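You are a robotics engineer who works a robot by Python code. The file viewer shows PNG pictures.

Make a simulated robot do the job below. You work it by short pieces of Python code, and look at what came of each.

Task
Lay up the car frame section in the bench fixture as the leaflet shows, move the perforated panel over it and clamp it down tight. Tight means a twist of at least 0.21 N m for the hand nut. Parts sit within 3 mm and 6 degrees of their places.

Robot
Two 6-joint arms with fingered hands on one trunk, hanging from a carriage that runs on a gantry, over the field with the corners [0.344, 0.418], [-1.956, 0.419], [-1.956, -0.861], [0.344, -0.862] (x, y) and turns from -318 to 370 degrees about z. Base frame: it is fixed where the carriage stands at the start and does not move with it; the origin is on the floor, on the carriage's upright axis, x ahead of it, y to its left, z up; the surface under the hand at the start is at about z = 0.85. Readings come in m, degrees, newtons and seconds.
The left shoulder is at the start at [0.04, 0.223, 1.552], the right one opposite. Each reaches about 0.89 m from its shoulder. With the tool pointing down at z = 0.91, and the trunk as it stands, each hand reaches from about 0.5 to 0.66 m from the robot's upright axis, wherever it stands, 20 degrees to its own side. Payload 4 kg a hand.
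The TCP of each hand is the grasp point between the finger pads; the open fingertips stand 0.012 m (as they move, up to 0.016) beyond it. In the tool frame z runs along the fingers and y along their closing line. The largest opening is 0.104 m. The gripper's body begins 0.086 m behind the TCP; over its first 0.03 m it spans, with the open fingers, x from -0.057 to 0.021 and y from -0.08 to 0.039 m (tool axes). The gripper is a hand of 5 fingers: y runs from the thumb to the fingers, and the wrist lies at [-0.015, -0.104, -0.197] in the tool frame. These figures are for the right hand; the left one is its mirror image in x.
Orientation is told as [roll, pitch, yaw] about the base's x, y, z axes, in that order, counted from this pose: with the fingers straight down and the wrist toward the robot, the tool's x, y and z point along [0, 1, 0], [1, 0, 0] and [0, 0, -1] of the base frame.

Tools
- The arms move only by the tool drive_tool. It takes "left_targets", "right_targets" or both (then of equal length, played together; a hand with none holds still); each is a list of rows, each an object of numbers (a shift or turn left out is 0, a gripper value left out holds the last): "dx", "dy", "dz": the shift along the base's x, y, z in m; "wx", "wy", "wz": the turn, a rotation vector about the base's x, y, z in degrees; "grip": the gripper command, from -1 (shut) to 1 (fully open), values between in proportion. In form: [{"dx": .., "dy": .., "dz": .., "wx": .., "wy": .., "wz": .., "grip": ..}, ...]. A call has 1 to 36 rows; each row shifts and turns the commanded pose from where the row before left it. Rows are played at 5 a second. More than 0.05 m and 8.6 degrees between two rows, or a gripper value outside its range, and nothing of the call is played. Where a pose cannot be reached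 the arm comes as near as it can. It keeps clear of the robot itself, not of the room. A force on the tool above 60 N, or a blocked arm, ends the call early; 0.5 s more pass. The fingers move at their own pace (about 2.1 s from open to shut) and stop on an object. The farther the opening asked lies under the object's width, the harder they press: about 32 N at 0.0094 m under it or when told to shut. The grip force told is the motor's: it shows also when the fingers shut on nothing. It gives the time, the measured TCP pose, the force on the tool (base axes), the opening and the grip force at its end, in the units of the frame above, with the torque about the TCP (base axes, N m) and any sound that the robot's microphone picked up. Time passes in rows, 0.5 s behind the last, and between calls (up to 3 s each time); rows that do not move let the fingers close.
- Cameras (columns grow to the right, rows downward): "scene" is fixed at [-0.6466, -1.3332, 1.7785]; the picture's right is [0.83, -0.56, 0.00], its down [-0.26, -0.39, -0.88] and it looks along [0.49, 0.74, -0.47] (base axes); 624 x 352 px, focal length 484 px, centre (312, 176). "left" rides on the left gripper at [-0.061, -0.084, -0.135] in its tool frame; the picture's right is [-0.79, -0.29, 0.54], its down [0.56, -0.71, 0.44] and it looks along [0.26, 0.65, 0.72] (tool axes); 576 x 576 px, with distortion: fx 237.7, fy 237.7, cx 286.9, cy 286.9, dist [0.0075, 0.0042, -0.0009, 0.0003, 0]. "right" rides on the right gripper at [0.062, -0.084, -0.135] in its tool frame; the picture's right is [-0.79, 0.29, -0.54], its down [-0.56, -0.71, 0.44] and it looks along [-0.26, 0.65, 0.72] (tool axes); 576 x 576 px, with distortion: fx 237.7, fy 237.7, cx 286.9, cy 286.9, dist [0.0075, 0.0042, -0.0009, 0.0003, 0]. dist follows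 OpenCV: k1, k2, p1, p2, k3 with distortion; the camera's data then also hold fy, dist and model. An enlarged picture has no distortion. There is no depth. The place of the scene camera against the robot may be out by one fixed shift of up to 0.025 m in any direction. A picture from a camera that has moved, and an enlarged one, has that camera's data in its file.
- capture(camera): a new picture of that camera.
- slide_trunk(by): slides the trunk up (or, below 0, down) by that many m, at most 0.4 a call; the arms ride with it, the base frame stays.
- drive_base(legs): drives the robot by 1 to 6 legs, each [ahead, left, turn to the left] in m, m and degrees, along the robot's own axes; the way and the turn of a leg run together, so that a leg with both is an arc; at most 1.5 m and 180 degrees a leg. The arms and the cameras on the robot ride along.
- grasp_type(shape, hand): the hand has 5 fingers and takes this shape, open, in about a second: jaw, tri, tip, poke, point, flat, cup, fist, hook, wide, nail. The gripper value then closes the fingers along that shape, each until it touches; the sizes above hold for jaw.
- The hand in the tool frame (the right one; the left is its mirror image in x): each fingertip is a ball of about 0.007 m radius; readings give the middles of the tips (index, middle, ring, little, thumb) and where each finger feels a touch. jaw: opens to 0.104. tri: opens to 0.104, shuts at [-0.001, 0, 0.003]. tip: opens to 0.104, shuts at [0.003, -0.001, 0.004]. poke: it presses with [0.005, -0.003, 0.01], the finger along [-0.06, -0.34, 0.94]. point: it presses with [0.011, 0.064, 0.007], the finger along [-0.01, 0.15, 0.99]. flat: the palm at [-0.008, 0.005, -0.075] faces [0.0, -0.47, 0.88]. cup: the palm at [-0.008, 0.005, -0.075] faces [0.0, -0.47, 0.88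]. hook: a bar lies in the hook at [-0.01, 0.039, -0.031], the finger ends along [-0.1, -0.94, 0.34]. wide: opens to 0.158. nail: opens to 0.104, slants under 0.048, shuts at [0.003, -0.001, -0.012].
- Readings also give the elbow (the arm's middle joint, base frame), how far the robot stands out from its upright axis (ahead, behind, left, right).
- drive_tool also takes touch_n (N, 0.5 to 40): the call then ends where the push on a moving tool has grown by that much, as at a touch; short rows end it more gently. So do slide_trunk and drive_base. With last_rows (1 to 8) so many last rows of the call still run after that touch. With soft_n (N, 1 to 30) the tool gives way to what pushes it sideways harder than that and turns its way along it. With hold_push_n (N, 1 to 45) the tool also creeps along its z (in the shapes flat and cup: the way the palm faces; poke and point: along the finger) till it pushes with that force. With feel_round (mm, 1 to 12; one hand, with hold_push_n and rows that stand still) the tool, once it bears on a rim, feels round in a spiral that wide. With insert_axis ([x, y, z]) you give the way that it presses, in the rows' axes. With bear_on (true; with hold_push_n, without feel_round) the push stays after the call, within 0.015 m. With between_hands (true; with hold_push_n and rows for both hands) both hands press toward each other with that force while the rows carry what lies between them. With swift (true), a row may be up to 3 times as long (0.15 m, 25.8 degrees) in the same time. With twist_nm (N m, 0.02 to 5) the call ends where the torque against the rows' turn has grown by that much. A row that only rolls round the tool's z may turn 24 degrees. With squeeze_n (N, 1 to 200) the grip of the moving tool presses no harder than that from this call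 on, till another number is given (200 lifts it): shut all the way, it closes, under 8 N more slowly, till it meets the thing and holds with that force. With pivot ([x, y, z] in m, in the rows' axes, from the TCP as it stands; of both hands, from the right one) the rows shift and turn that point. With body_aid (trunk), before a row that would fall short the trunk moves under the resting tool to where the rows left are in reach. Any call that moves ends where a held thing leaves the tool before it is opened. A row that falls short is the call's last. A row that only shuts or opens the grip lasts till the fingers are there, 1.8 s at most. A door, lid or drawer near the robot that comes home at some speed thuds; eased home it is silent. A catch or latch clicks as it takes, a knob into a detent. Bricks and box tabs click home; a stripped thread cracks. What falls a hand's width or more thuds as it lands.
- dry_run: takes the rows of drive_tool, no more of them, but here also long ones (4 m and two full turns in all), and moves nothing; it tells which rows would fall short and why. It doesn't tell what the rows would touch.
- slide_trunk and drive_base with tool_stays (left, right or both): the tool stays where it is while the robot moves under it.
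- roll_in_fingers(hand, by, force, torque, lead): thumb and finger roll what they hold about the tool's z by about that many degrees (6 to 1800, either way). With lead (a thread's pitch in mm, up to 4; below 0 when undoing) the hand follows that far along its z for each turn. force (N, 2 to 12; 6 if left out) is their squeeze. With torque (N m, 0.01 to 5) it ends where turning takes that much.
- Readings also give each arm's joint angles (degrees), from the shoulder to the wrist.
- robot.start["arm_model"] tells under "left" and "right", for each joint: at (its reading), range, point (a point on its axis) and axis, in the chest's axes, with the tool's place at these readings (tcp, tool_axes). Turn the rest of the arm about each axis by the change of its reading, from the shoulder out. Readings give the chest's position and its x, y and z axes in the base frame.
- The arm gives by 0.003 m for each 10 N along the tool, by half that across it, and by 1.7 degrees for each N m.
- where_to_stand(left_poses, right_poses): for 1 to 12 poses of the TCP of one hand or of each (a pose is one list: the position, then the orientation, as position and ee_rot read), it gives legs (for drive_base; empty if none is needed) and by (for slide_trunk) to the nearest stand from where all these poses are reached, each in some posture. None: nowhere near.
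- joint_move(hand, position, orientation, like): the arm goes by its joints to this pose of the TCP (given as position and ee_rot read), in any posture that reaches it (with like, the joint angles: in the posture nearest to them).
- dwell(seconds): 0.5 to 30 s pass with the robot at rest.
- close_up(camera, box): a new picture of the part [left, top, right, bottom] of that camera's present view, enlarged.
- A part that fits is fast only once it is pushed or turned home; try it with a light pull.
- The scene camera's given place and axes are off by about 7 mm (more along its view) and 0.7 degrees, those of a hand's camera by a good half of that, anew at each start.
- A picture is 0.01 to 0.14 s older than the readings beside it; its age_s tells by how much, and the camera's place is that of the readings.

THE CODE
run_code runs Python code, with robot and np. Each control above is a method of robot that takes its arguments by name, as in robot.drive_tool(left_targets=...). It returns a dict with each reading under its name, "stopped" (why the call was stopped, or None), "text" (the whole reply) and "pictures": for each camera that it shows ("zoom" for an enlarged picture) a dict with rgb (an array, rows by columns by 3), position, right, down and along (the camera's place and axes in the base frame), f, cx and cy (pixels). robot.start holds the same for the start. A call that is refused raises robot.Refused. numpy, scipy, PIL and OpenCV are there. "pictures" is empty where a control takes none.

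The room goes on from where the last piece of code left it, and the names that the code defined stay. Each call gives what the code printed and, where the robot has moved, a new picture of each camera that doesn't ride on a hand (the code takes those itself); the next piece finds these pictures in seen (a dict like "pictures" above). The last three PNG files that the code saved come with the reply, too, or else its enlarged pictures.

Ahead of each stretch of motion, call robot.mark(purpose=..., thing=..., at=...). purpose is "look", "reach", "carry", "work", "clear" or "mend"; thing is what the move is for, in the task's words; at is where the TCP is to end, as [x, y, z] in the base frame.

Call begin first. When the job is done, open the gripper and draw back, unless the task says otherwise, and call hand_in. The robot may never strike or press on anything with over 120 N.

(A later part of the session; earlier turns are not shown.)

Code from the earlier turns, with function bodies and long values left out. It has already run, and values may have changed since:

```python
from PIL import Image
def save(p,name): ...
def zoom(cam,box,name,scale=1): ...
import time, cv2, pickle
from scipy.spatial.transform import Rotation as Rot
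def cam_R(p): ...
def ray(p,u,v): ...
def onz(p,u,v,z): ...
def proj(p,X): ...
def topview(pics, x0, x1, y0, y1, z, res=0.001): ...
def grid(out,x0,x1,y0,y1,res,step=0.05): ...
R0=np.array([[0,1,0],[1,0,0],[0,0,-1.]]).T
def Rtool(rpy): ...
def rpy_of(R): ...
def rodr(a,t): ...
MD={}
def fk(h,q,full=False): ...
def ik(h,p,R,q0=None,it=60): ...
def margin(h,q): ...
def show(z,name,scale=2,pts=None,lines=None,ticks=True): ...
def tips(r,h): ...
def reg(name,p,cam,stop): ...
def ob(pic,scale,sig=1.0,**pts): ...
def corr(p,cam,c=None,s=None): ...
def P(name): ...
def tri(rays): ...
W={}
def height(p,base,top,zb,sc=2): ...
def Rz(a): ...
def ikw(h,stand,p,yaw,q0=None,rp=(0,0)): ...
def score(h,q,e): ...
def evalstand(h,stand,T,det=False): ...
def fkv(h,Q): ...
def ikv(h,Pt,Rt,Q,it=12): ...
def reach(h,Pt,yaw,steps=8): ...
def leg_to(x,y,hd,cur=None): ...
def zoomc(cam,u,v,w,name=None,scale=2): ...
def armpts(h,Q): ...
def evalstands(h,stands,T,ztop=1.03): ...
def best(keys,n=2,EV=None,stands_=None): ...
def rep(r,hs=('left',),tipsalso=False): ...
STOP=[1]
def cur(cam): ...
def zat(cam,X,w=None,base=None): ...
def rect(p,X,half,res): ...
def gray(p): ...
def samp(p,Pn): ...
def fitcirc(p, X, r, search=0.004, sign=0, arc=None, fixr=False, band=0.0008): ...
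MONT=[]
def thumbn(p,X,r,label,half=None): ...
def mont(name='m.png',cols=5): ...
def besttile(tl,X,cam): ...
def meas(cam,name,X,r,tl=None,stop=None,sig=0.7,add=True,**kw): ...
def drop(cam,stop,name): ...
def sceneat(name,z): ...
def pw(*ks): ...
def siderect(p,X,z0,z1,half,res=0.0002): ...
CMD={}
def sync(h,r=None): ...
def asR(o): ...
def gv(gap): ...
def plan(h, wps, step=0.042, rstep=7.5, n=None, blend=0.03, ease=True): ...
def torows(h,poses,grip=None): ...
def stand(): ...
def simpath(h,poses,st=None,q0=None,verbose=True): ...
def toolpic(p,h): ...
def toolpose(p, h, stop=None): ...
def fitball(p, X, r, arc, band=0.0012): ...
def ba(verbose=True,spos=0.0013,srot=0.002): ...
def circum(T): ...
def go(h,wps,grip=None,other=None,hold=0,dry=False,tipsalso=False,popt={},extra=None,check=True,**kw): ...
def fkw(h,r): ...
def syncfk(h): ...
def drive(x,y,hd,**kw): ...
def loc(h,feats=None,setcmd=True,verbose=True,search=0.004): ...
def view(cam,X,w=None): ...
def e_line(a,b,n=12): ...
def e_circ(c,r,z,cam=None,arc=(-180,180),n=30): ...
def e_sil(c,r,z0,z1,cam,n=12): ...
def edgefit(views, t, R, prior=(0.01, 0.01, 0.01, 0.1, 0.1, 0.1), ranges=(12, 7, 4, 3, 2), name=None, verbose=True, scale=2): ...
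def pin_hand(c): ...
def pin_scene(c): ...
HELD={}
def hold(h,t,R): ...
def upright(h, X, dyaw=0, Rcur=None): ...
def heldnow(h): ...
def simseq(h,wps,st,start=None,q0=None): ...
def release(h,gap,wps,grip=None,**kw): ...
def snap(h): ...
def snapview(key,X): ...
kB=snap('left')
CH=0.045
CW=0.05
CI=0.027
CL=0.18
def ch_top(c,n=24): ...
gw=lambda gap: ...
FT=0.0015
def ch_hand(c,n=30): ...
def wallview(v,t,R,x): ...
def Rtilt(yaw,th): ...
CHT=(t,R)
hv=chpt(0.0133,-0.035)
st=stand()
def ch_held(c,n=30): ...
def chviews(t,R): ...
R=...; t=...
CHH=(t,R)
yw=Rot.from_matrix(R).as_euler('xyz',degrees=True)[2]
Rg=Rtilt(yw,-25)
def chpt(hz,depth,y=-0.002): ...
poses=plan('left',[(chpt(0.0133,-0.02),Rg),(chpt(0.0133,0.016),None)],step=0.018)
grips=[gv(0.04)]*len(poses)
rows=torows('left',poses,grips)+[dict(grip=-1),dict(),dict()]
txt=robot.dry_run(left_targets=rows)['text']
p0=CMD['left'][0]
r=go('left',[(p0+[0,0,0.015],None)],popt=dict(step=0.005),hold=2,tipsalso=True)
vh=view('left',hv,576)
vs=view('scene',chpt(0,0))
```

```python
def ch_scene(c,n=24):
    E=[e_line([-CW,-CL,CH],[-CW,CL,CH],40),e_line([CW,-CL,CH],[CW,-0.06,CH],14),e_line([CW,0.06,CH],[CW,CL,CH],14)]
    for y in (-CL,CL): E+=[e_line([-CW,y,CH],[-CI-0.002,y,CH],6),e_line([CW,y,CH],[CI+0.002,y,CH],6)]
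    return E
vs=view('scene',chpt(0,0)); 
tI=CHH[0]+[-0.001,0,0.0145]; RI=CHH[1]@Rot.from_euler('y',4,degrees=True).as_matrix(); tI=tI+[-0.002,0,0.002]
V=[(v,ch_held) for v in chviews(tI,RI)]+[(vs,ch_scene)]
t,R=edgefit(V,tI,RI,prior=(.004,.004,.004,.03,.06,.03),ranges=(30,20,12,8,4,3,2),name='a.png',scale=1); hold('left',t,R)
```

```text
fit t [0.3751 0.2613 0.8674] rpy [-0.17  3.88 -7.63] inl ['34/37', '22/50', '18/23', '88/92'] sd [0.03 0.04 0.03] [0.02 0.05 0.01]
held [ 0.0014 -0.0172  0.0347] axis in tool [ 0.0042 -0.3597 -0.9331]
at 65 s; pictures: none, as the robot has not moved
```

View /workdir/runs/start0/a.png

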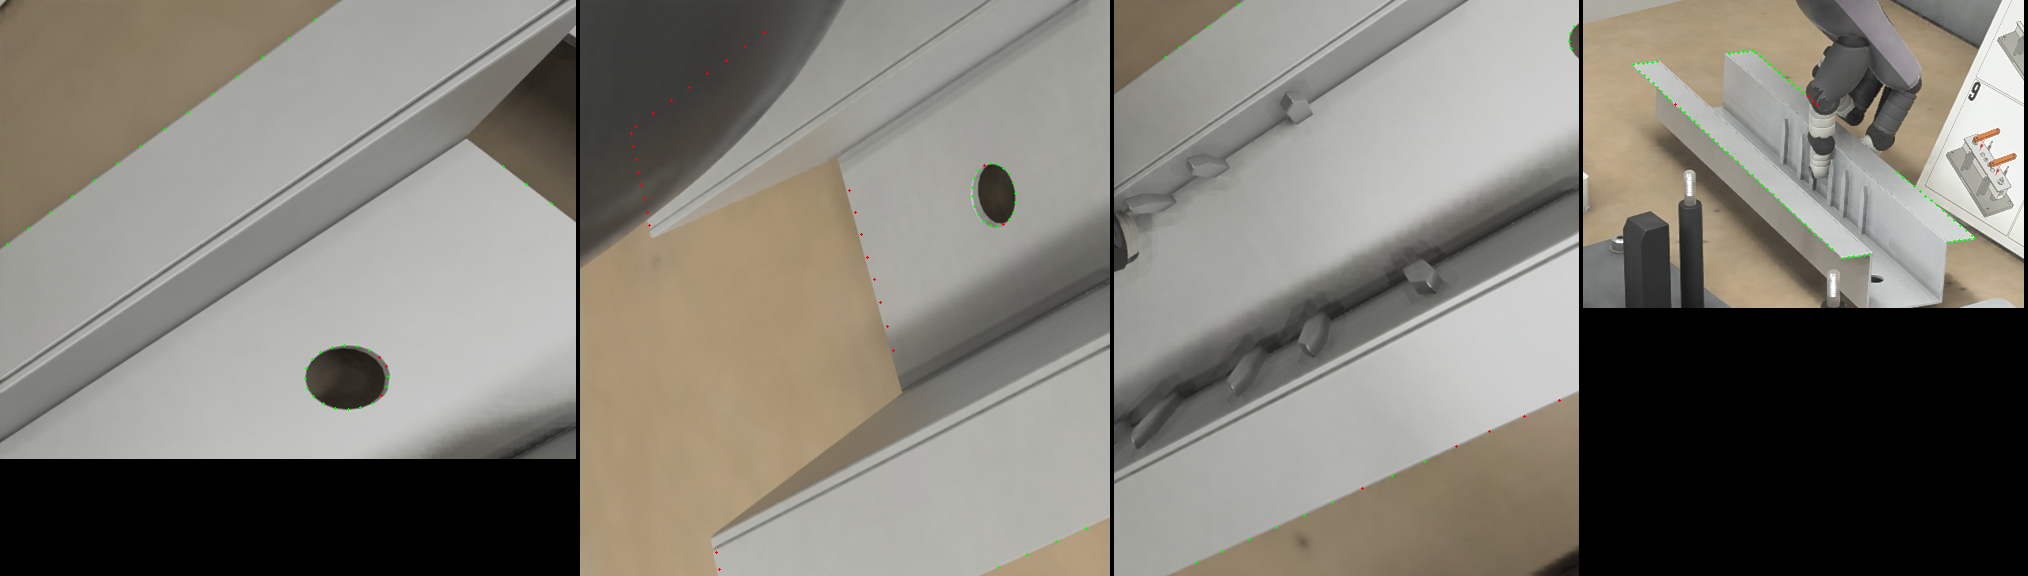

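```python
def toolfor(h,t,R):
    Rn=R@HELD[h][1].T; return np.asarray(t)-Rn@HELD[h][0],Rn
FC=(W['bossL']+W['bossR'])/2; dB=W['bossL']-W['bossR']; FY=np.degrees(np.arctan2(-dB[0],dB[1])); RF=Rz(FY); print(FC,FY)
PINTOP=FC[2]+0.0767
w1=toolfor('left',[t[0]-0.005,t[1],0.99],Rz(-6)); w2=toolfor('left',[FC[0],FC[1],0.992],RF); w3=toolfor('left',[FC[0],FC[1],PINTOP+0.006],RF)
robot.mark(purpose='carry',thing='channel',at=w3[0].tolist())
r=go('left',[w1,w2,w3],popt=dict(step=0.025,blend=0.015),hold=1,tipsalso=True)
tp,tR=loc('left'); mont()
tI,RI=heldnow('left'); vs=view('scene',tI+[0,0,0.01],130)
V=[(v,ch_held) for v in chviews(tI,RI)]+[(vs,ch_scene)]
t,R=edgefit(V,tI,RI,prior=(.003,.003,.003,.02,.03,.02),ranges=(20,12,8,4,3,2),name='a.png',scale=1); hold('left',t,R)
for y,k in ((0.135,'bossL'),(-0.135,'bossR')): print(k,(t+R@[0,y,0]-np.r_[W[k][:2],PINTOP])*1e3)
show(vs,'b.png',2)
```

```text
[0.1588 0.0774 0.8939] 0.06850331610112564
sim left: margin 7.7 sv 79 err 0.0 ymax 0.468 dq 7 q [-18.  -3. 125. -11. -93.  26.]
t 69.5 stopped: None | base [-0.2051, -0.0146, -30.0] chest z 1.4929
  left [0.1876, 0.0767, 1.0036] [0.7, 21.2, -0.6] F [-0.2, 0.2, -10.7] T [-0.03, -0.34, 0.03] gap 0.0006 grip 27.8
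   tips [[-0.0063, 0.0067, 0.0042], [0.0101, 0.0071, 0.0028], [0.0269, -0.005, -0.0659], [0.0428, -0.0073, -0.0703], [0.0004, -0.006, 0.0021]] q [-17.5, -2.9, 0.0, 124.6, -10.7, -93.2, 25.9]
  extra {'left_touch': [[-0.0058, 0.0029, 0.0051], [0.0064, 0.0036, 0.0092], None, None, [-0.0002, -0.0033, -0.0023]], "left joints allow a turn about the tool's z of": [130.0, -20.0]}
  fk-cmd mm [1.8 1.6 1.2]
loc left [('stNL', 0.2), ('stFR', 0.5), ('stNR', 0.2), ('pnL', 0.7), ('pnR', 0.7), ('pn1', 0.6), ('pn4', 0.2), ('col1', 0.5), ('nut2', 0.2)] 
  corr [ 0.3 -0.2 -0.1] [-0.03  0.02 -0.03] tool [0.1883 0.076  1.0034] [ 0.54 21.18 -0.65] -cmd [0.9 0.5 0.5] [0.28 0.1  0.09]
fit t [0.1595 0.077  0.9762] rpy [-0.21 -0.33  1.07] inl ['36/38', '26/49', '21/22', '70/92'] sd [0.02 0.05 0.03] [0.02 0.05 0.01]
held [ 0.0003 -0.017   0.0357] axis in tool [ 0.0123 -0.3668 -0.9302]
bossL [-1.6502 -0.4754  5.0869]
bossR [ 3.0788 -0.4441  6.0881]
at 69 s; pictures: scene, m.png, b.png
```

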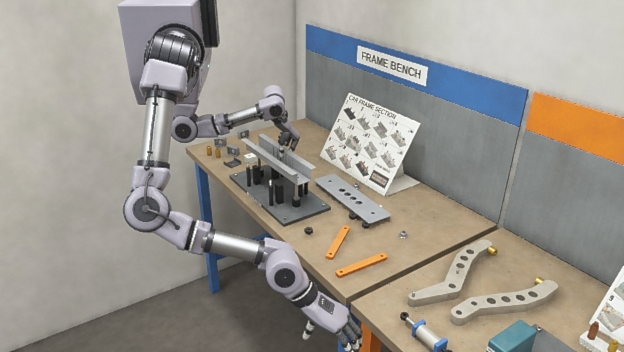

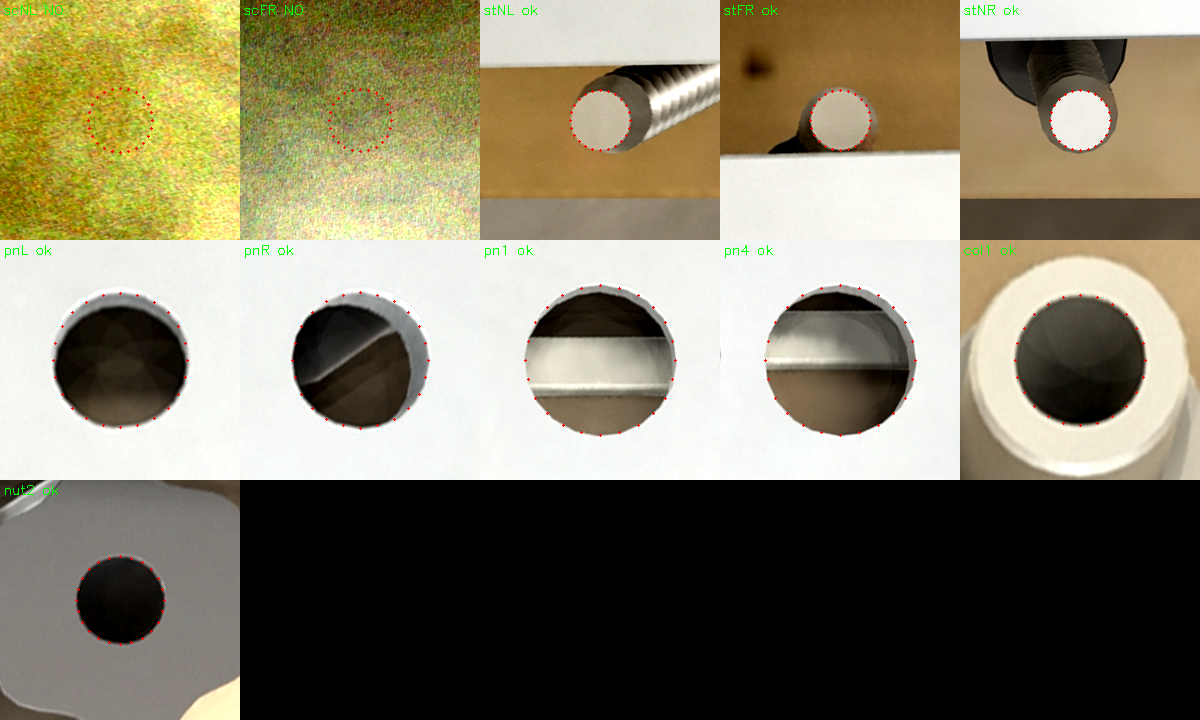

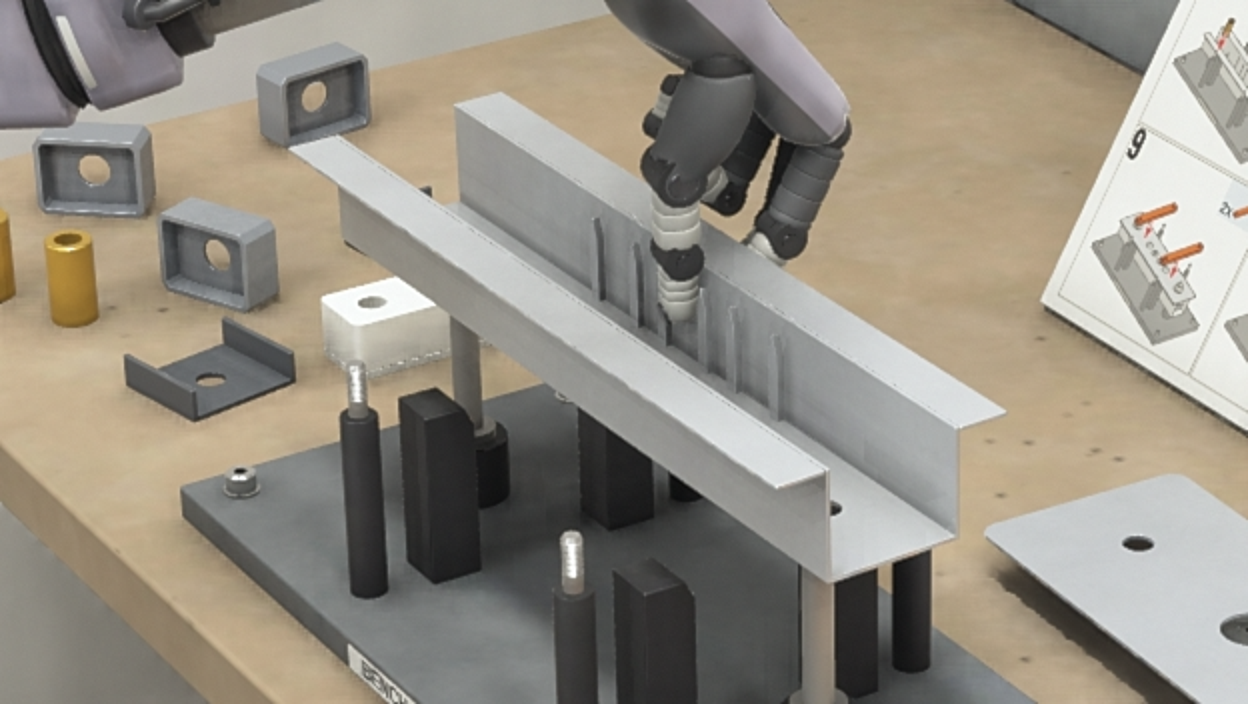

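```python
SEAT=FC[2]+0.004
w1=toolfor('left',[FC[0],FC[1],PINTOP+0.001],RF); w2=toolfor('left',[FC[0],FC[1],SEAT-0.005],RF)
robot.mark(purpose='carry',thing='channel',at=w2[0].tolist())
r=go('left',[w1,w2],popt=dict(step=0.005,blend=0.001),touch_n=9,tipsalso=True)
tp,tR=loc('left'); MONT.clear()
tI,RI=heldnow('left'); vs=view('scene',tI+[0,0,0.02],130); print('predicted',tI,'seat',SEAT)
V=[(v,ch_held) for v in chviews(tI,RI)]+[(vs,ch_scene)]
t,R=edgefit(V,tI,RI,prior=(.003,.003,.003,.02,.03,.02),ranges=(20,12,8,4,3,2),name='a.png',scale=1); hold('left',t,R)
show(vs,'b.png',2); show(view('left',tI,576),'c.png',2)
```

```text
sim left: margin 7.8 sv 95 err 0.0 ymax 0.272 dq 1 q [-19.  -2. 110. -10. -78.  28.]
t 73.7 stopped: stopped in row 18 (left hand): the force on the tool changed by as much as was asked; the commanded pose now lies on the row's line, as far along as the tool got | base [-0.205, -0.0146, -30.0] chest z 1.4928
  left [0.1874, 0.078, 0.9249] [0.8, 21.4, -1.4] F [3.5, 0.4, -9.1] T [0.01, -0.21, -0.04] gap 0.0007 grip 28.2
   tips [[-0.0063, 0.0067, 0.0042], [0.0101, 0.0056, 0.0027], [0.0269, -0.005, -0.0659], [0.0428, -0.0073, -0.0703], [-0.0005, -0.0071, 0.002]] q [-19.0, -2.2, 0.0, 111.1, -10.0, -78.7, 28.1]
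  extra {'left_touch': [[-0.0069, 0.0019, 0.0046], [0.0075, 0.0033, 0.0092], None, None, [0.0005, -0.0026, -0.001]], "left joints allow a turn about the tool's z of": [130.0, -80.0], 'stopped in row 18 (left hand)': "the force on the tool changed by as much as was asked; the commanded pose now lies on the row's line, as far along as the tool got"}
loc left [('scNL', 0.4), ('scFR', 0.5), ('stFR', 0.4), ('pnL', 1.0), ('pn1', 0.8), ('pn4', 0.2), ('col1', 0.4)] 
  corr [0.8 0.2 0.3] [-0.03  0.01  0.07] tool [0.1876 0.0759 0.9252] [ 0.6  21.4  -1.42] -cmd [-0.2 -1.4 -0.1] [-0.21 -0.05 -0.02]
predicted [0.1588 0.0774 0.8982] seat 0.8979458134938718
fit t [0.1581 0.0778 0.8983] rpy [ 0.12 -0.05  0.06] inl ['28/40', '22/50', '22/22', '89/92'] sd [0.03 0.05 0.03] [0.02 0.05 0.01]
held [ 0.0008 -0.0177  0.0358] axis in tool [ 0.0077 -0.3657 -0.9307]
at 74 s; pictures: scene, b.png, c.png
```

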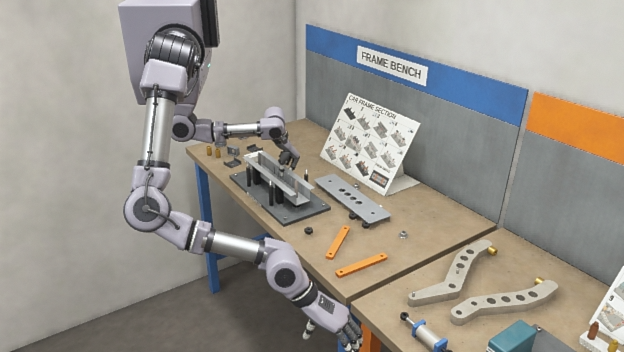

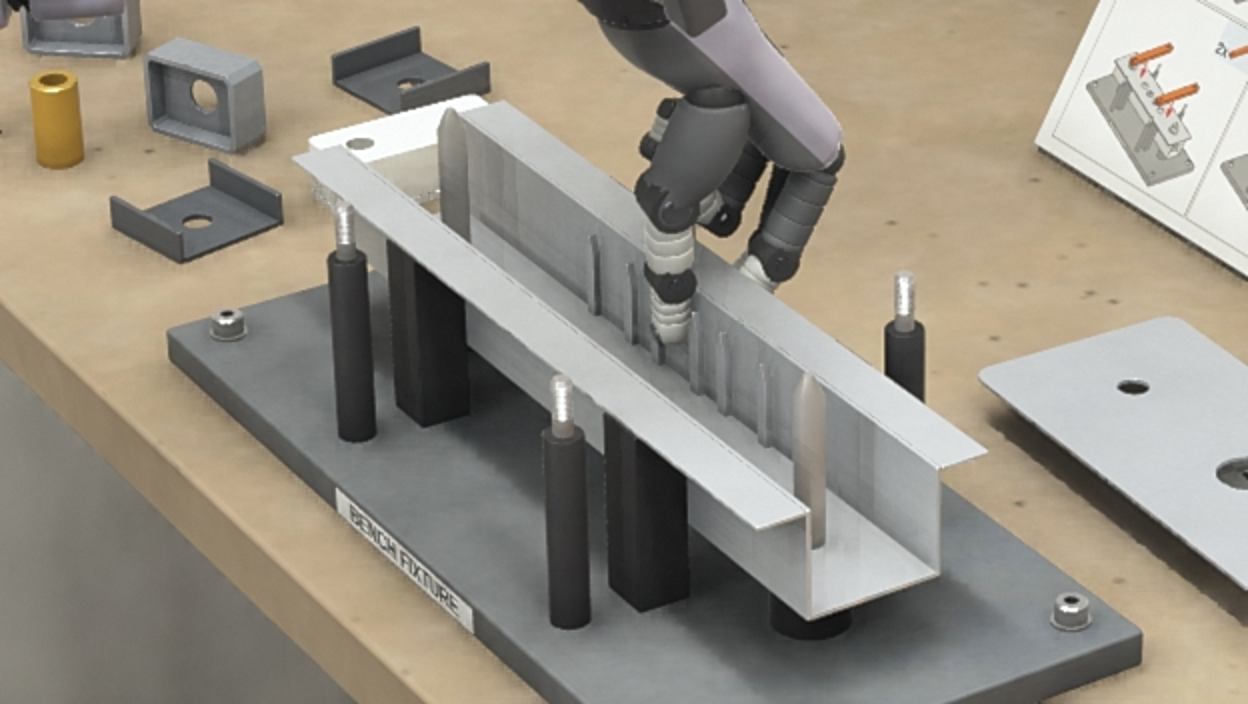

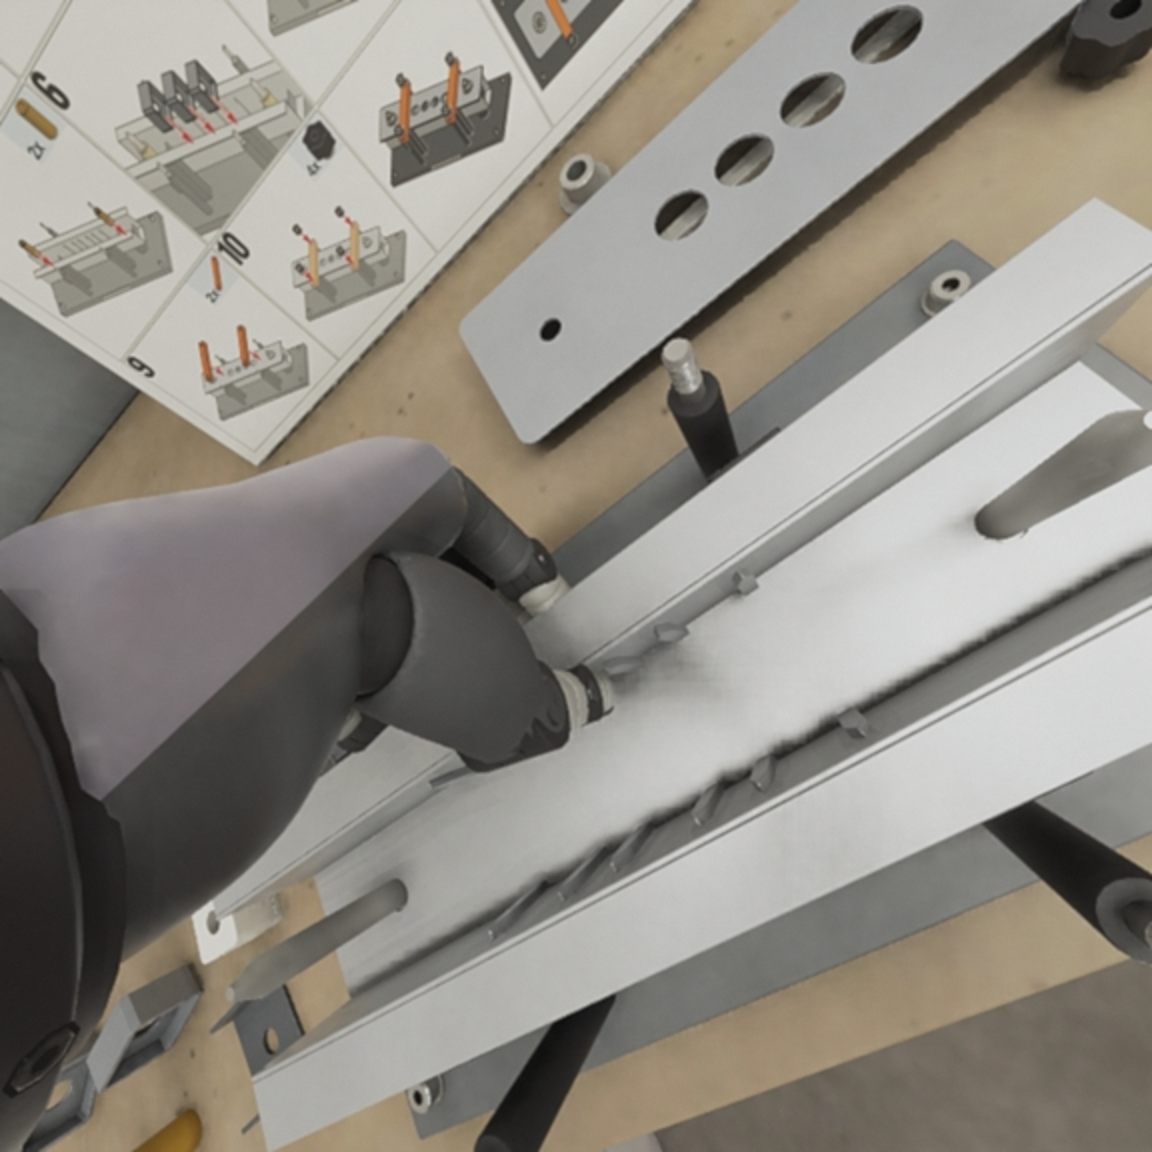

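```python
CHF=(np.array([FC[0],FC[1],SEAT]),RF); TZ=0.8512
def rectg(p,X,half,res=0.00012,step=0.01):
    im,n=rect(p,X,half,res); im=im.copy()
    for a in np.arange(-half+half%step,half,step):
        for b in np.arange(-half+half%step,half,step): cv2.circle(im,(int(round(n-b/res)),int(round(n-a/res))),1,(255,0,0),-1)
    return im
U1=np.array([.1235,.394,TZ+0.002]); U2=np.array([.271,.4695,TZ+0.002])
v1=snapview(kB,U1); vsu1=view('scene',U1); vsu2=view('scene',U2)
Image.fromarray(np.hstack([rectg(v1,U1,0.042),rectg(v1,U1+[0,0,0.012],0.042)])).save('a.png')
Image.fromarray(np.hstack([rectg(vsu1,U1,0.042),rectg(vsu1,U1+[0,0,0.012],0.042)])).save('b.png')
Image.fromarray(np.hstack([rectg(P('z7'),U2,0.042),rectg(vsu2,U2+[0,0,0.012],0.042)])).save('c.png')
```

```text
at 74 s; pictures: a.png, b.png, c.png
```

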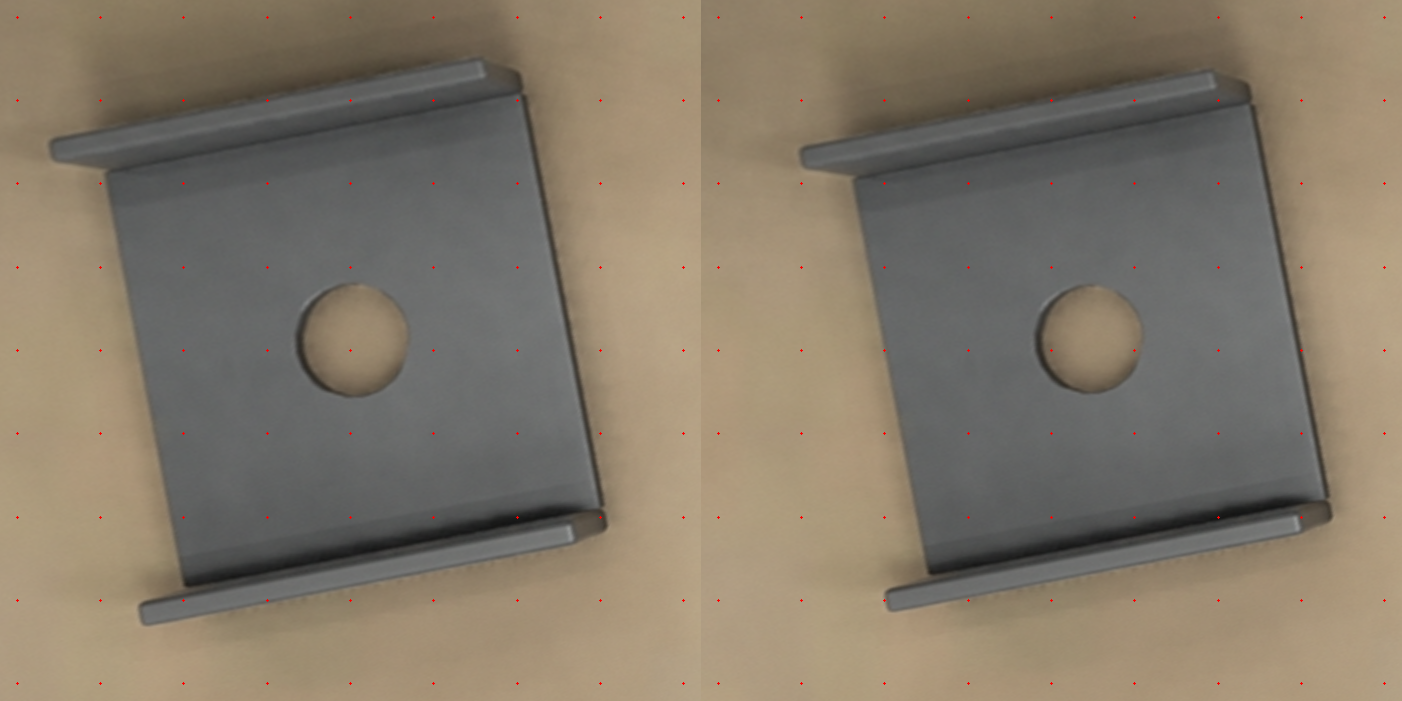

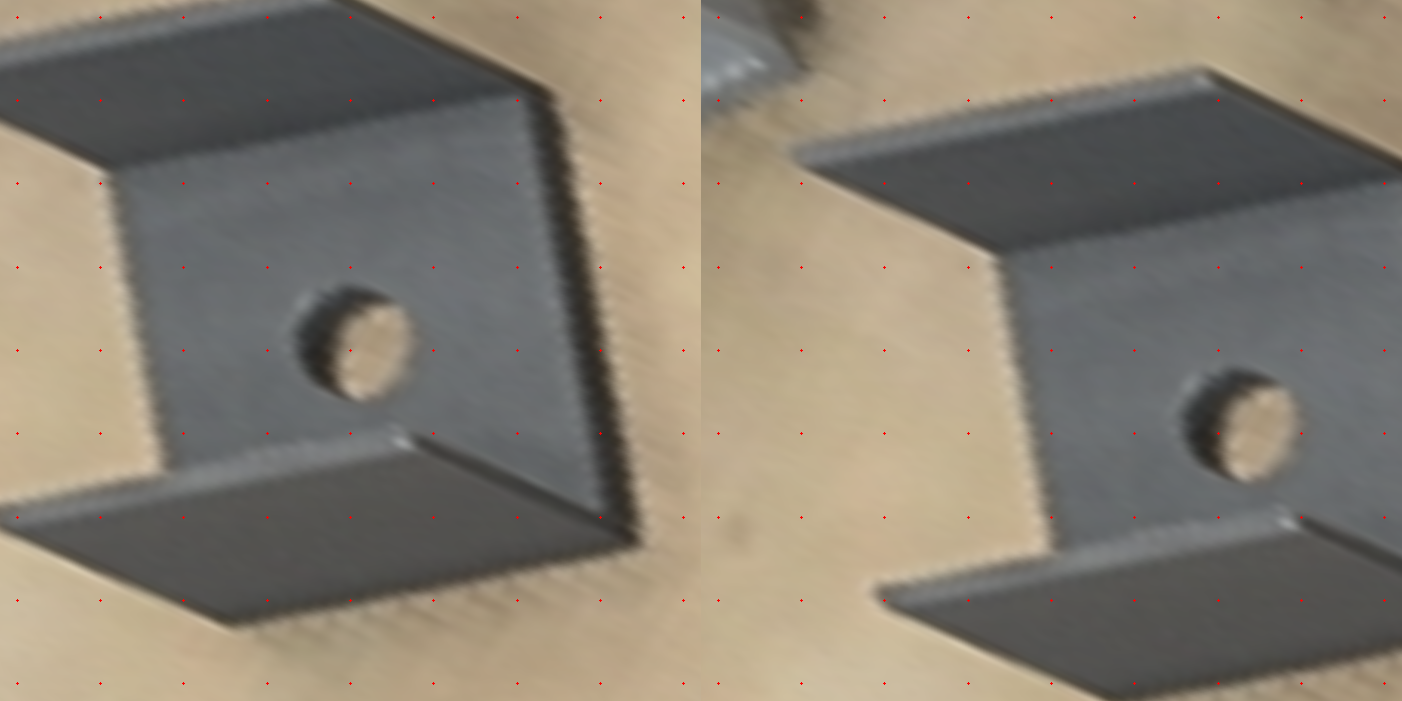

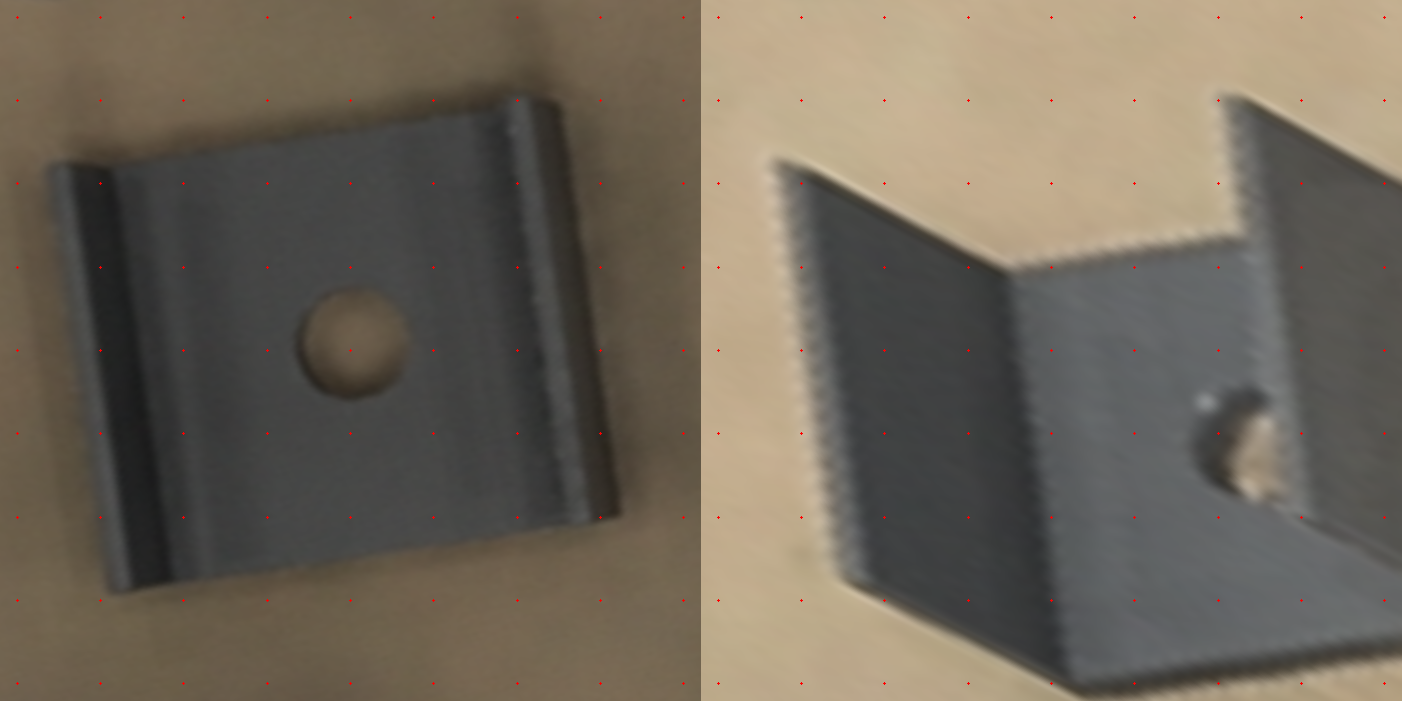

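```python
UW=0.0255; UL_=0.028; UI=0.0252; UH=0.0145; UB=0.0022
def u_model(c):   # frame: underside centre, x across the lips
    E=[e_circ((0,0),.0067,UB,None,n=24)]
    for s in (-1,1):
        E+=[e_line([-UI,s*UW,UB],[UI,s*UW,UB],12),e_line([s*UL_,-UW,UH],[s*UL_,UW,UH],12),e_line([s*UI,-UW,UH],[s*UI,UW,UH],12)]
    return E
U1P=edgefit([(v1,u_model),(vsu1,u_model)],[.1247,.3937,TZ],Rz(10.8),prior=(.002,.002,.0005,1e-4,1e-4,.03),ranges=(4,3,2),name='a.png')
U2P=edgefit([(P('z7'),u_model),(vsu2,u_model)],[.2718,.469,TZ],Rz(-82),prior=(.002,.002,.0005,1e-4,1e-4,.03),ranges=(4,3,2),name='b.png')
def reachR(h,Pt,yaw,roll=0,pitch=0,steps=5):
    sg=1 if h=='left' else -1
    p0=np.array([0.5,0.33*sg,-0.48]); q0,e=ik(h,p0,Rtool([0,0,0])); Q=np.tile(q0,(len(Pt),1))
    for s in np.linspace(0,1,steps+1)[1:]:
        Rt=Rot.from_euler('xyz',np.c_[np.full(len(Pt),roll*s),np.full(len(Pt),pitch*s),yaw*s],degrees=True).as_matrix()@R0
        Q,e,sv=ikv(h,p0+(Pt-p0)*s,Rt,Q,4 if s<1 else 12)
    m=MD[h]['rng']; return Q,e,sv,np.minimum(Q-m[:,0],m[:,1]-Q).min(1)
def evalstands(h,stands,T,ztop=1.02):
    stands=np.array(stands); out={}
    c,s=np.cos(np.radians(stands[:,2])),np.sin(np.radians(stands[:,2])); wy=lambda X: stands[:,1]+s*X[:,0]+c*X[:,1]
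    for k,(p,oris) in T.items():
        best_=np.full(len(stands),-999.)
        for o in oris:
            o=[0,0,o] if np.isscalar(o) else o; sc=np.full(len(stands),999.)
            for zz in (p[2],ztop):
                dx,dy=p[0]-stands[:,0],p[1]-stands[:,1]; Pt=np.c_[c*dx+s*dy,-s*dx+c*dy,zz-stands[:,3]]
                Q,e,sv,mg=reachR(h,Pt,o[2]-stands[:,2],o[0],o[1]); pp,RR,Pn,A,fe=armpts(h,Q)
                wall=0.785-np.max([wy(Pn[:,2])+0.085,wy(Pn[:,4])+0.06,wy(fe)+0.05],0)
                sc=np.minimum(sc,np.where(e<1e-3,np.minimum(np.minimum(mg,(sv-0.02)*500),(wall-0.02)*400),-10-e*300))
            best_=np.maximum(best_,sc)
        out[k]=best_
    return out
LT={'U1':([.125,.394,.864],[[9,0,11]]),'U2':([.272,.47,.864],[[9,0,-82]]),'UL':([.159,.212,.913],[[9,0,-90]]),'UR':([.159,-.057,.913],[[9,0,-90]]),
 's1':([.08,.529,.885],[-20,15,40]),'s2':([.101,.485,.885],[-20,15,40]),'SL':([.159,.212,.935],[-80]),'SR':([.159,-.057,.935],[-85]),
 'b1':([.161,.591,.885],[49]),'b2':([.167,.468,.885],[26]),'bR':([.159,.027,.935],[-90]),'bL':([.159,.127,.935],[-90]),
 'w3':([.286,.609,.885],[8]),'wL':([.159,.127,.95],[0]),'b3+':([.286,.609,.885],[98]),'bL+':([.159,.127,.935],[90]),'b3t':([.286,.609,.885],[[0,12,-82]])}
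stands=np.array([(x,y,hd,cz) for hd in (-45,-30,-15) for x in np.arange(-0.48,-0.17,0.03) for y in np.arange(-0.12,0.36,0.03) for cz in (1.493,1.55)])
t_=time.time(); EV=evalstands('left',stands,LT); print(len(stands),time.time()-t_)
for ks in (['U1','UR'],['U2','UL'],['U2','UR'],['U1','UL','U2'],['U1','UR','U2','UL'],['s1','s2','SL','SR'],['s2','SR','U1','UR'],['s1','s2','SL','b1','b2','bR','bL'],['w3','wL'],['b3t'],['b3+']): best(ks,2)
```

```text
fit t [0.1247 0.3939 0.8508] rpy [-0.   -0.   10.91] inl ['78/96', '91/96'] sd [0.02 0.04 0.06] [0.01 0.01 0.09]
fit t [0.2716 0.4692 0.8511] rpy [ -0.     0.   -81.67] inl ['82/96', '72/96'] sd [0.06 0.09 0.08] [0.01 0.01 0.22]
1056 22.402870893478394
['U1', 'UR']
  18.1 [ -0.45   0.15 -45.     1.55] U1:23 UL:28 UR:18 s2:1 SL:30 SR:19 b2:12 bR:28 bL:33 wL:20 bL+:6
  16.4 [ -0.48    0.03  -30.      1.493] U1:18 UL:27 UR:16 SL:27 SR:17 b2:15 bR:26 bL:28 wL:22 bL+:7
['U2', 'UL']
  18.7 [ -0.24    0.09  -15.      1.493] U1:15 U2:18 UL:18 s2:11 SL:20 b2:17 bL:3 w3:11 b3+:18
  16.4 [ -0.33    0.18  -30.      1.493] U1:19 U2:16 UL:24 s2:16 SL:26 b2:18 bL:14 b3+:13
['U2', 'UR']
  1.6 [ -0.42    0.3   -45.      1.493] U1:23 U2:3 UL:30 UR:1 s2:0 SL:32 SR:2 b2:1 bR:13 bL:23 wL:2
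  0.5 [ -0.36   0.27 -45.     1.55] U1:19 U2:0 UL:27 UR:0 s2:13 SL:29 SR:3 b2:10 bR:11 bL:20 bL+:0
['U1', 'UL', 'U2']
  16.4 [ -0.33    0.18  -30.      1.493] U1:19 U2:16 UL:24 s2:16 SL:26 b2:18 bL:14 b3+:13
  15.7 [ -0.24    0.09  -15.      1.493] U1:15 U2:18 UL:18 s2:11 SL:20 b2:17 bL:3 w3:11 b3+:18
['U1', 'UR', 'U2', 'UL']
  1.6 [ -0.42    0.3   -45.      1.493] U1:23 U2:3 UL:30 UR:1 s2:0 SL:32 SR:2 b2:1 bR:13 bL:23 wL:2
  0.5 [ -0.36   0.27 -45.     1.55] U1:19 U2:0 UL:27 UR:0 s2:13 SL:29 SR:3 b2:10 bR:11 bL:20 bL+:0
['s1', 's2', 'SL', 'SR']
  11.9 [ -0.45   0.03 -30.     1.55] U1:19 UL:21 UR:14 s1:11 s2:22 SL:23 SR:15 b2:14 bR:22 bL:23 wL:19 bL+:12
  10.7 [ -0.45   0.06 -30.     1.55] U1:22 UL:24 UR:11 s1:15 s2:27 SL:26 SR:10 b2:20 bR:20 bL:24 wL:16 bL+:8
['s2', 'SR', 'U1', 'UR']
  15.8 [ -0.45   0.   -30.     1.55] U1:15 UL:18 UR:17 s1:9 s2:18 SL:20 SR:18 b2:6 bR:24 bL:22 wL:23 bL+:13
  14.9 [ -0.42   -0.12  -15.      1.493] U1:22 UL:16 UR:14 s1:10 s2:18 SL:17 SR:15 bR:20 bL:22 wL:24 bL+:12
['s1', 's2', 'SL', 'b1', 'b2', 'bR', 'bL']
  14.5 [ -0.42   0.12 -30.     1.55] U1:28 UL:32 UR:3 s1:18 s2:30 SL:34 SR:5 b1:24 b2:30 bR:14 bL:24 wL:7 bL+:2
  13.1 [ -0.42   0.09 -30.     1.55] U1:26 UL:33 UR:6 s1:13 s2:25 SL:35 SR:8 b1:16 b2:27 bR:17 bL:28 wL:11 bL+:5
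['w3', 'wL']
  1.3 [ -0.39   0.24 -45.     1.55] U1:25 UL:33 UR:6 s1:0 s2:13 SL:35 SR:8 b1:2 b2:14 bR:16 bL:26 w3:1 wL:5 bL+:4
  0.1 [ -0.48    0.3   -45.      1.493] U1:27 UL:33 s2:4 SL:34 b2:11 bL:26 w3:0 wL:9
['b3t']
  13.3 [ -0.21    0.15  -15.      1.493] U1:4 U2:15 UL:3 s1:6 s2:13 SL:5 b1:1 b2:16 w3:2 b3+:10 b3t:13
  13.3 [ -0.18    0.12  -15.      1.493] U1:11 U2:13 UL:10 s2:8 SL:11 b2:15 b3+:12 b3t:13
['b3+']
  24.3 [ -0.21   0.15 -30.     1.55] U1:16 U2:0 UL:18 s2:4 SL:19 b2:10 bL:7 b3+:24
  23.9 [ -0.18    0.03  -15.      1.493] U1:6 U2:7 UL:10 SL:12 bL:13 b3+:23
at 74 s; pictures: a.png, b.png
```

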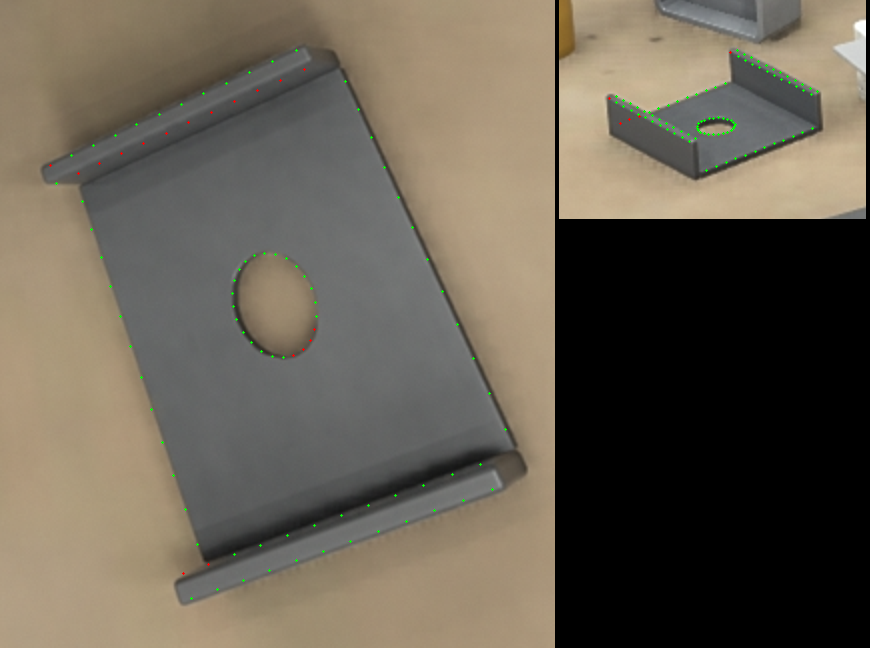

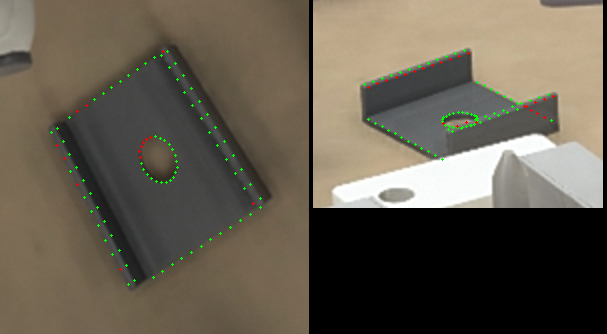

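```python
p0,Rc=CMD['left']
robot.mark(purpose='clear',thing='channel',at=(p0+[0.011,0,0.09]).tolist())
poses=[(p0+[0.0105*k/5,0,0.0015*k/5],Rc) for k in range(1,6)]; grips=[gv(0.044*k/5) for k in range(1,6)]
poses+=[poses[-1]]*2; grips+=[gv(0.044)]*2
rows=torows('left',poses,grips); CMD['left']=list(poses[-1])
poses=plan('left',[(p0+[0.011,0,0.05],Rc),(p0+[0.02,0.01,0.095],Rtool([0,12,-10]))]); rows+=torows('left',poses); CMD['left']=[p0,Rc]
txt=robot.dry_run(left_targets=rows)['text']; assert 'every row is in reach' in txt,txt
r=robot.drive_tool(left_targets=rows); rep(r); STOP[0]+=1; CMD['left']=list(poses[-1])
print(simseq('left',[([0.2716,0.45,1.0],[7,0,-82]),([0.2716,0.469,0.864],None)],(-0.33,0.18,-30,1.493),[CMD['left'][0]+[-0.125,0.195,0],CMD['left'][1]])[0])
vs=view('scene',FC+[0,0,0.03],130)
t,R=edgefit([(vs,ch_scene)],*CHF,prior=(.001,.001,.002,.005,.02,.005),ranges=(6,4,3,2)); show(vs,'a.png',2)
```

```text
t 76.6 stopped: None | base [-0.2051, -0.0146, -30.0] chest z 1.4929
  left [0.206, 0.087, 1.0193] [-0.1, 12.4, -10.1] F [0.5, -0.7, -0.1] T [0.01, 0.0, 0.03] gap 0.0436 grip 0.0
  extra {"left joints allow a turn about the tool's z of": [130.0, -20.0]}
m 15 sv 49 e  0 y0.72 dq 18
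fit t [0.1578 0.0776 0.8989] rpy [ 0.11 -0.23  0.14] inl ['92/92'] sd [0.48 0.81 0.49] [0.04 0.08 0.05]
at 77 s; pictures: scene, a.png
```

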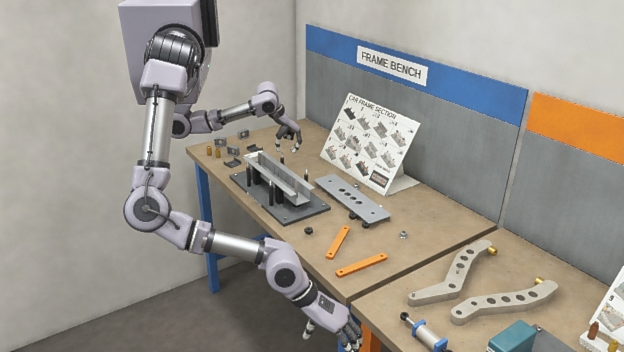

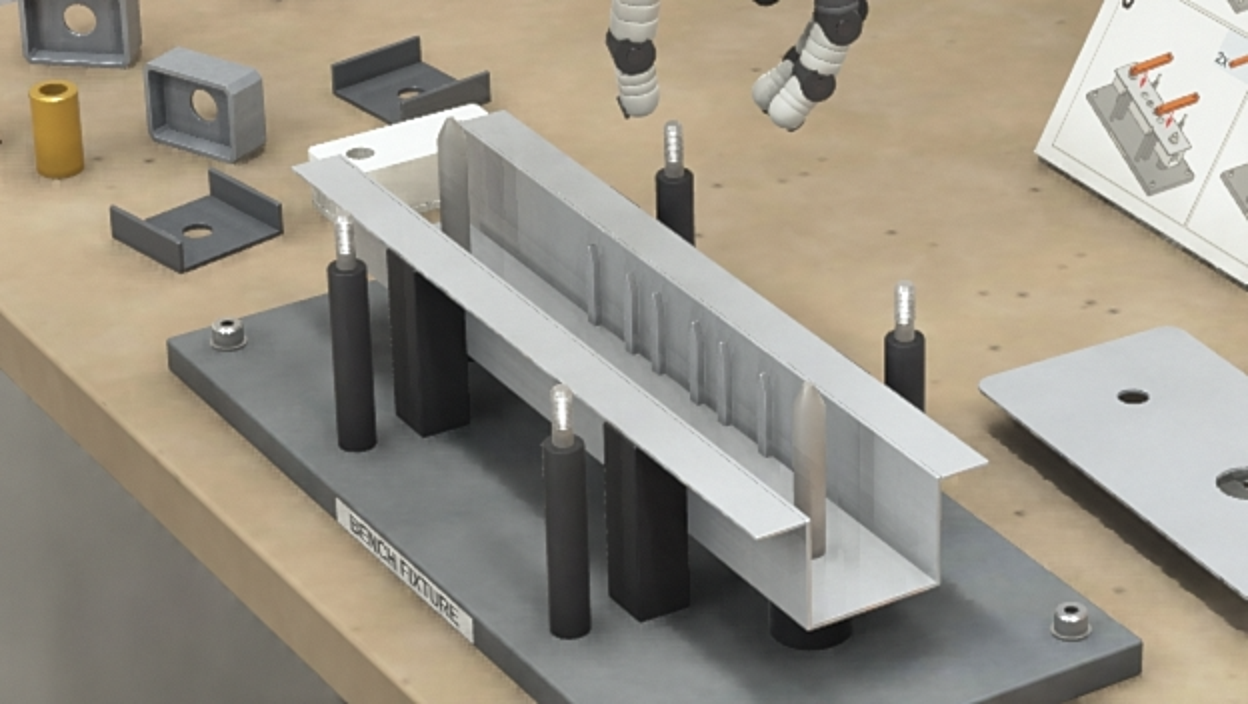

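```python
def ugrasp(UP,roll=7):
    t,R=UP; yw=Rot.from_matrix(R).as_euler('xyz',degrees=True)[2]; Rg=Rtool([roll,0,yw])
    return t+[0,0,0.0088]-Rg@np.array([0.001,0,0.0043]),Rg
g,Rg=ugrasp(U2P); print(g)
robot.mark(purpose='reach',thing='U plate',at=(g+[0,0,0.035]).tolist())
r=drive(-0.33,0.18,-30)
r=go('left',[(g+[-0.01,-0.02,0.125],None),(g+[0,0,0.07],Rg),(g+[0,0,0.035],None)],grip=gv(0.068),tipsalso=True)
tp,tR=loc('left'); MONT.clear()
vh=view('left',U2P[0],130); t,R=edgefit([(vh,u_model)],*U2P,prior=(.003,.003,.0007,1e-4,1e-4,.02),ranges=(14,8,4,3,2),name='a.png',scale=1); print((t-U2P[0])*1e3); U2H=(t,R)
show(view('left',g,576),'b.png',2); kU2=snap('left')
```

```text
[0.2701 0.469  0.8641]
t 78.5 stopped: None | base [-0.3289, 0.1789, -30.2] chest z 1.4923
  left [0.0847, 0.2807, 1.0187] [0.0, 12.4, -10.3] F [0.7, 0.1, 0.3] T [0.0, 0.01, 0.0] gap 0.0436 grip 0.0
  right [-0.2594, -0.4731, 0.914] [0.0, -0.2, -45.0] F [-0.3, 0.7, -0.3] T [-0.01, -0.02, 0.0] gap 0.1038 grip 0.1
sim left: margin 15.2 sv 66 err 0.0 ymax 0.723 dq 21 q [ -2.  46.  65.  89. -57. -90.]
t 81.4 stopped: None | base [-0.3293, 0.1793, -30.2] chest z 1.4923
  left [0.2691, 0.4704, 0.8992] [7.1, -0.3, -81.9] F [0.1, 0.4, -0.6] T [0.0, -0.03, -0.03] gap 0.0681 grip 0.1
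   tips [[-0.0089, 0.0414, 0.0034], [0.0103, 0.041, 0.0038], [0.0268, -0.007, -0.0552], [0.0417, -0.0097, -0.0614], [0.0, -0.0418, 0.0028]] q [-2.0, 46.2, 0.0, 64.9, 89.3, -57.6, -90.7]
  extra {"left joints allow a turn about the tool's z of": [60.0, -240.0]}
  fk-cmd mm [0.4 0.1 0.5]
loc left [('scNL', 0.1), ('scFL', 0.1)] 
  corr [0.2 0.1 0.4] [-0.01 -0.03 -0.01] tool [0.2694 0.4684 0.8997] [  6.91  -0.25 -81.94] -cmd [-0.7 -0.6  0.6] [-0.09 -0.25 -0.26]
fit t [0.2718 0.4686 0.8513] rpy [ -0.     0.   -81.64] inl ['61/96'] sd [0.06 0.06 0.13] [0.01 0.01 0.08]
[ 0.2388 -0.5857  0.1508]
at 81 s; pictures: scene, a.png, b.png
```

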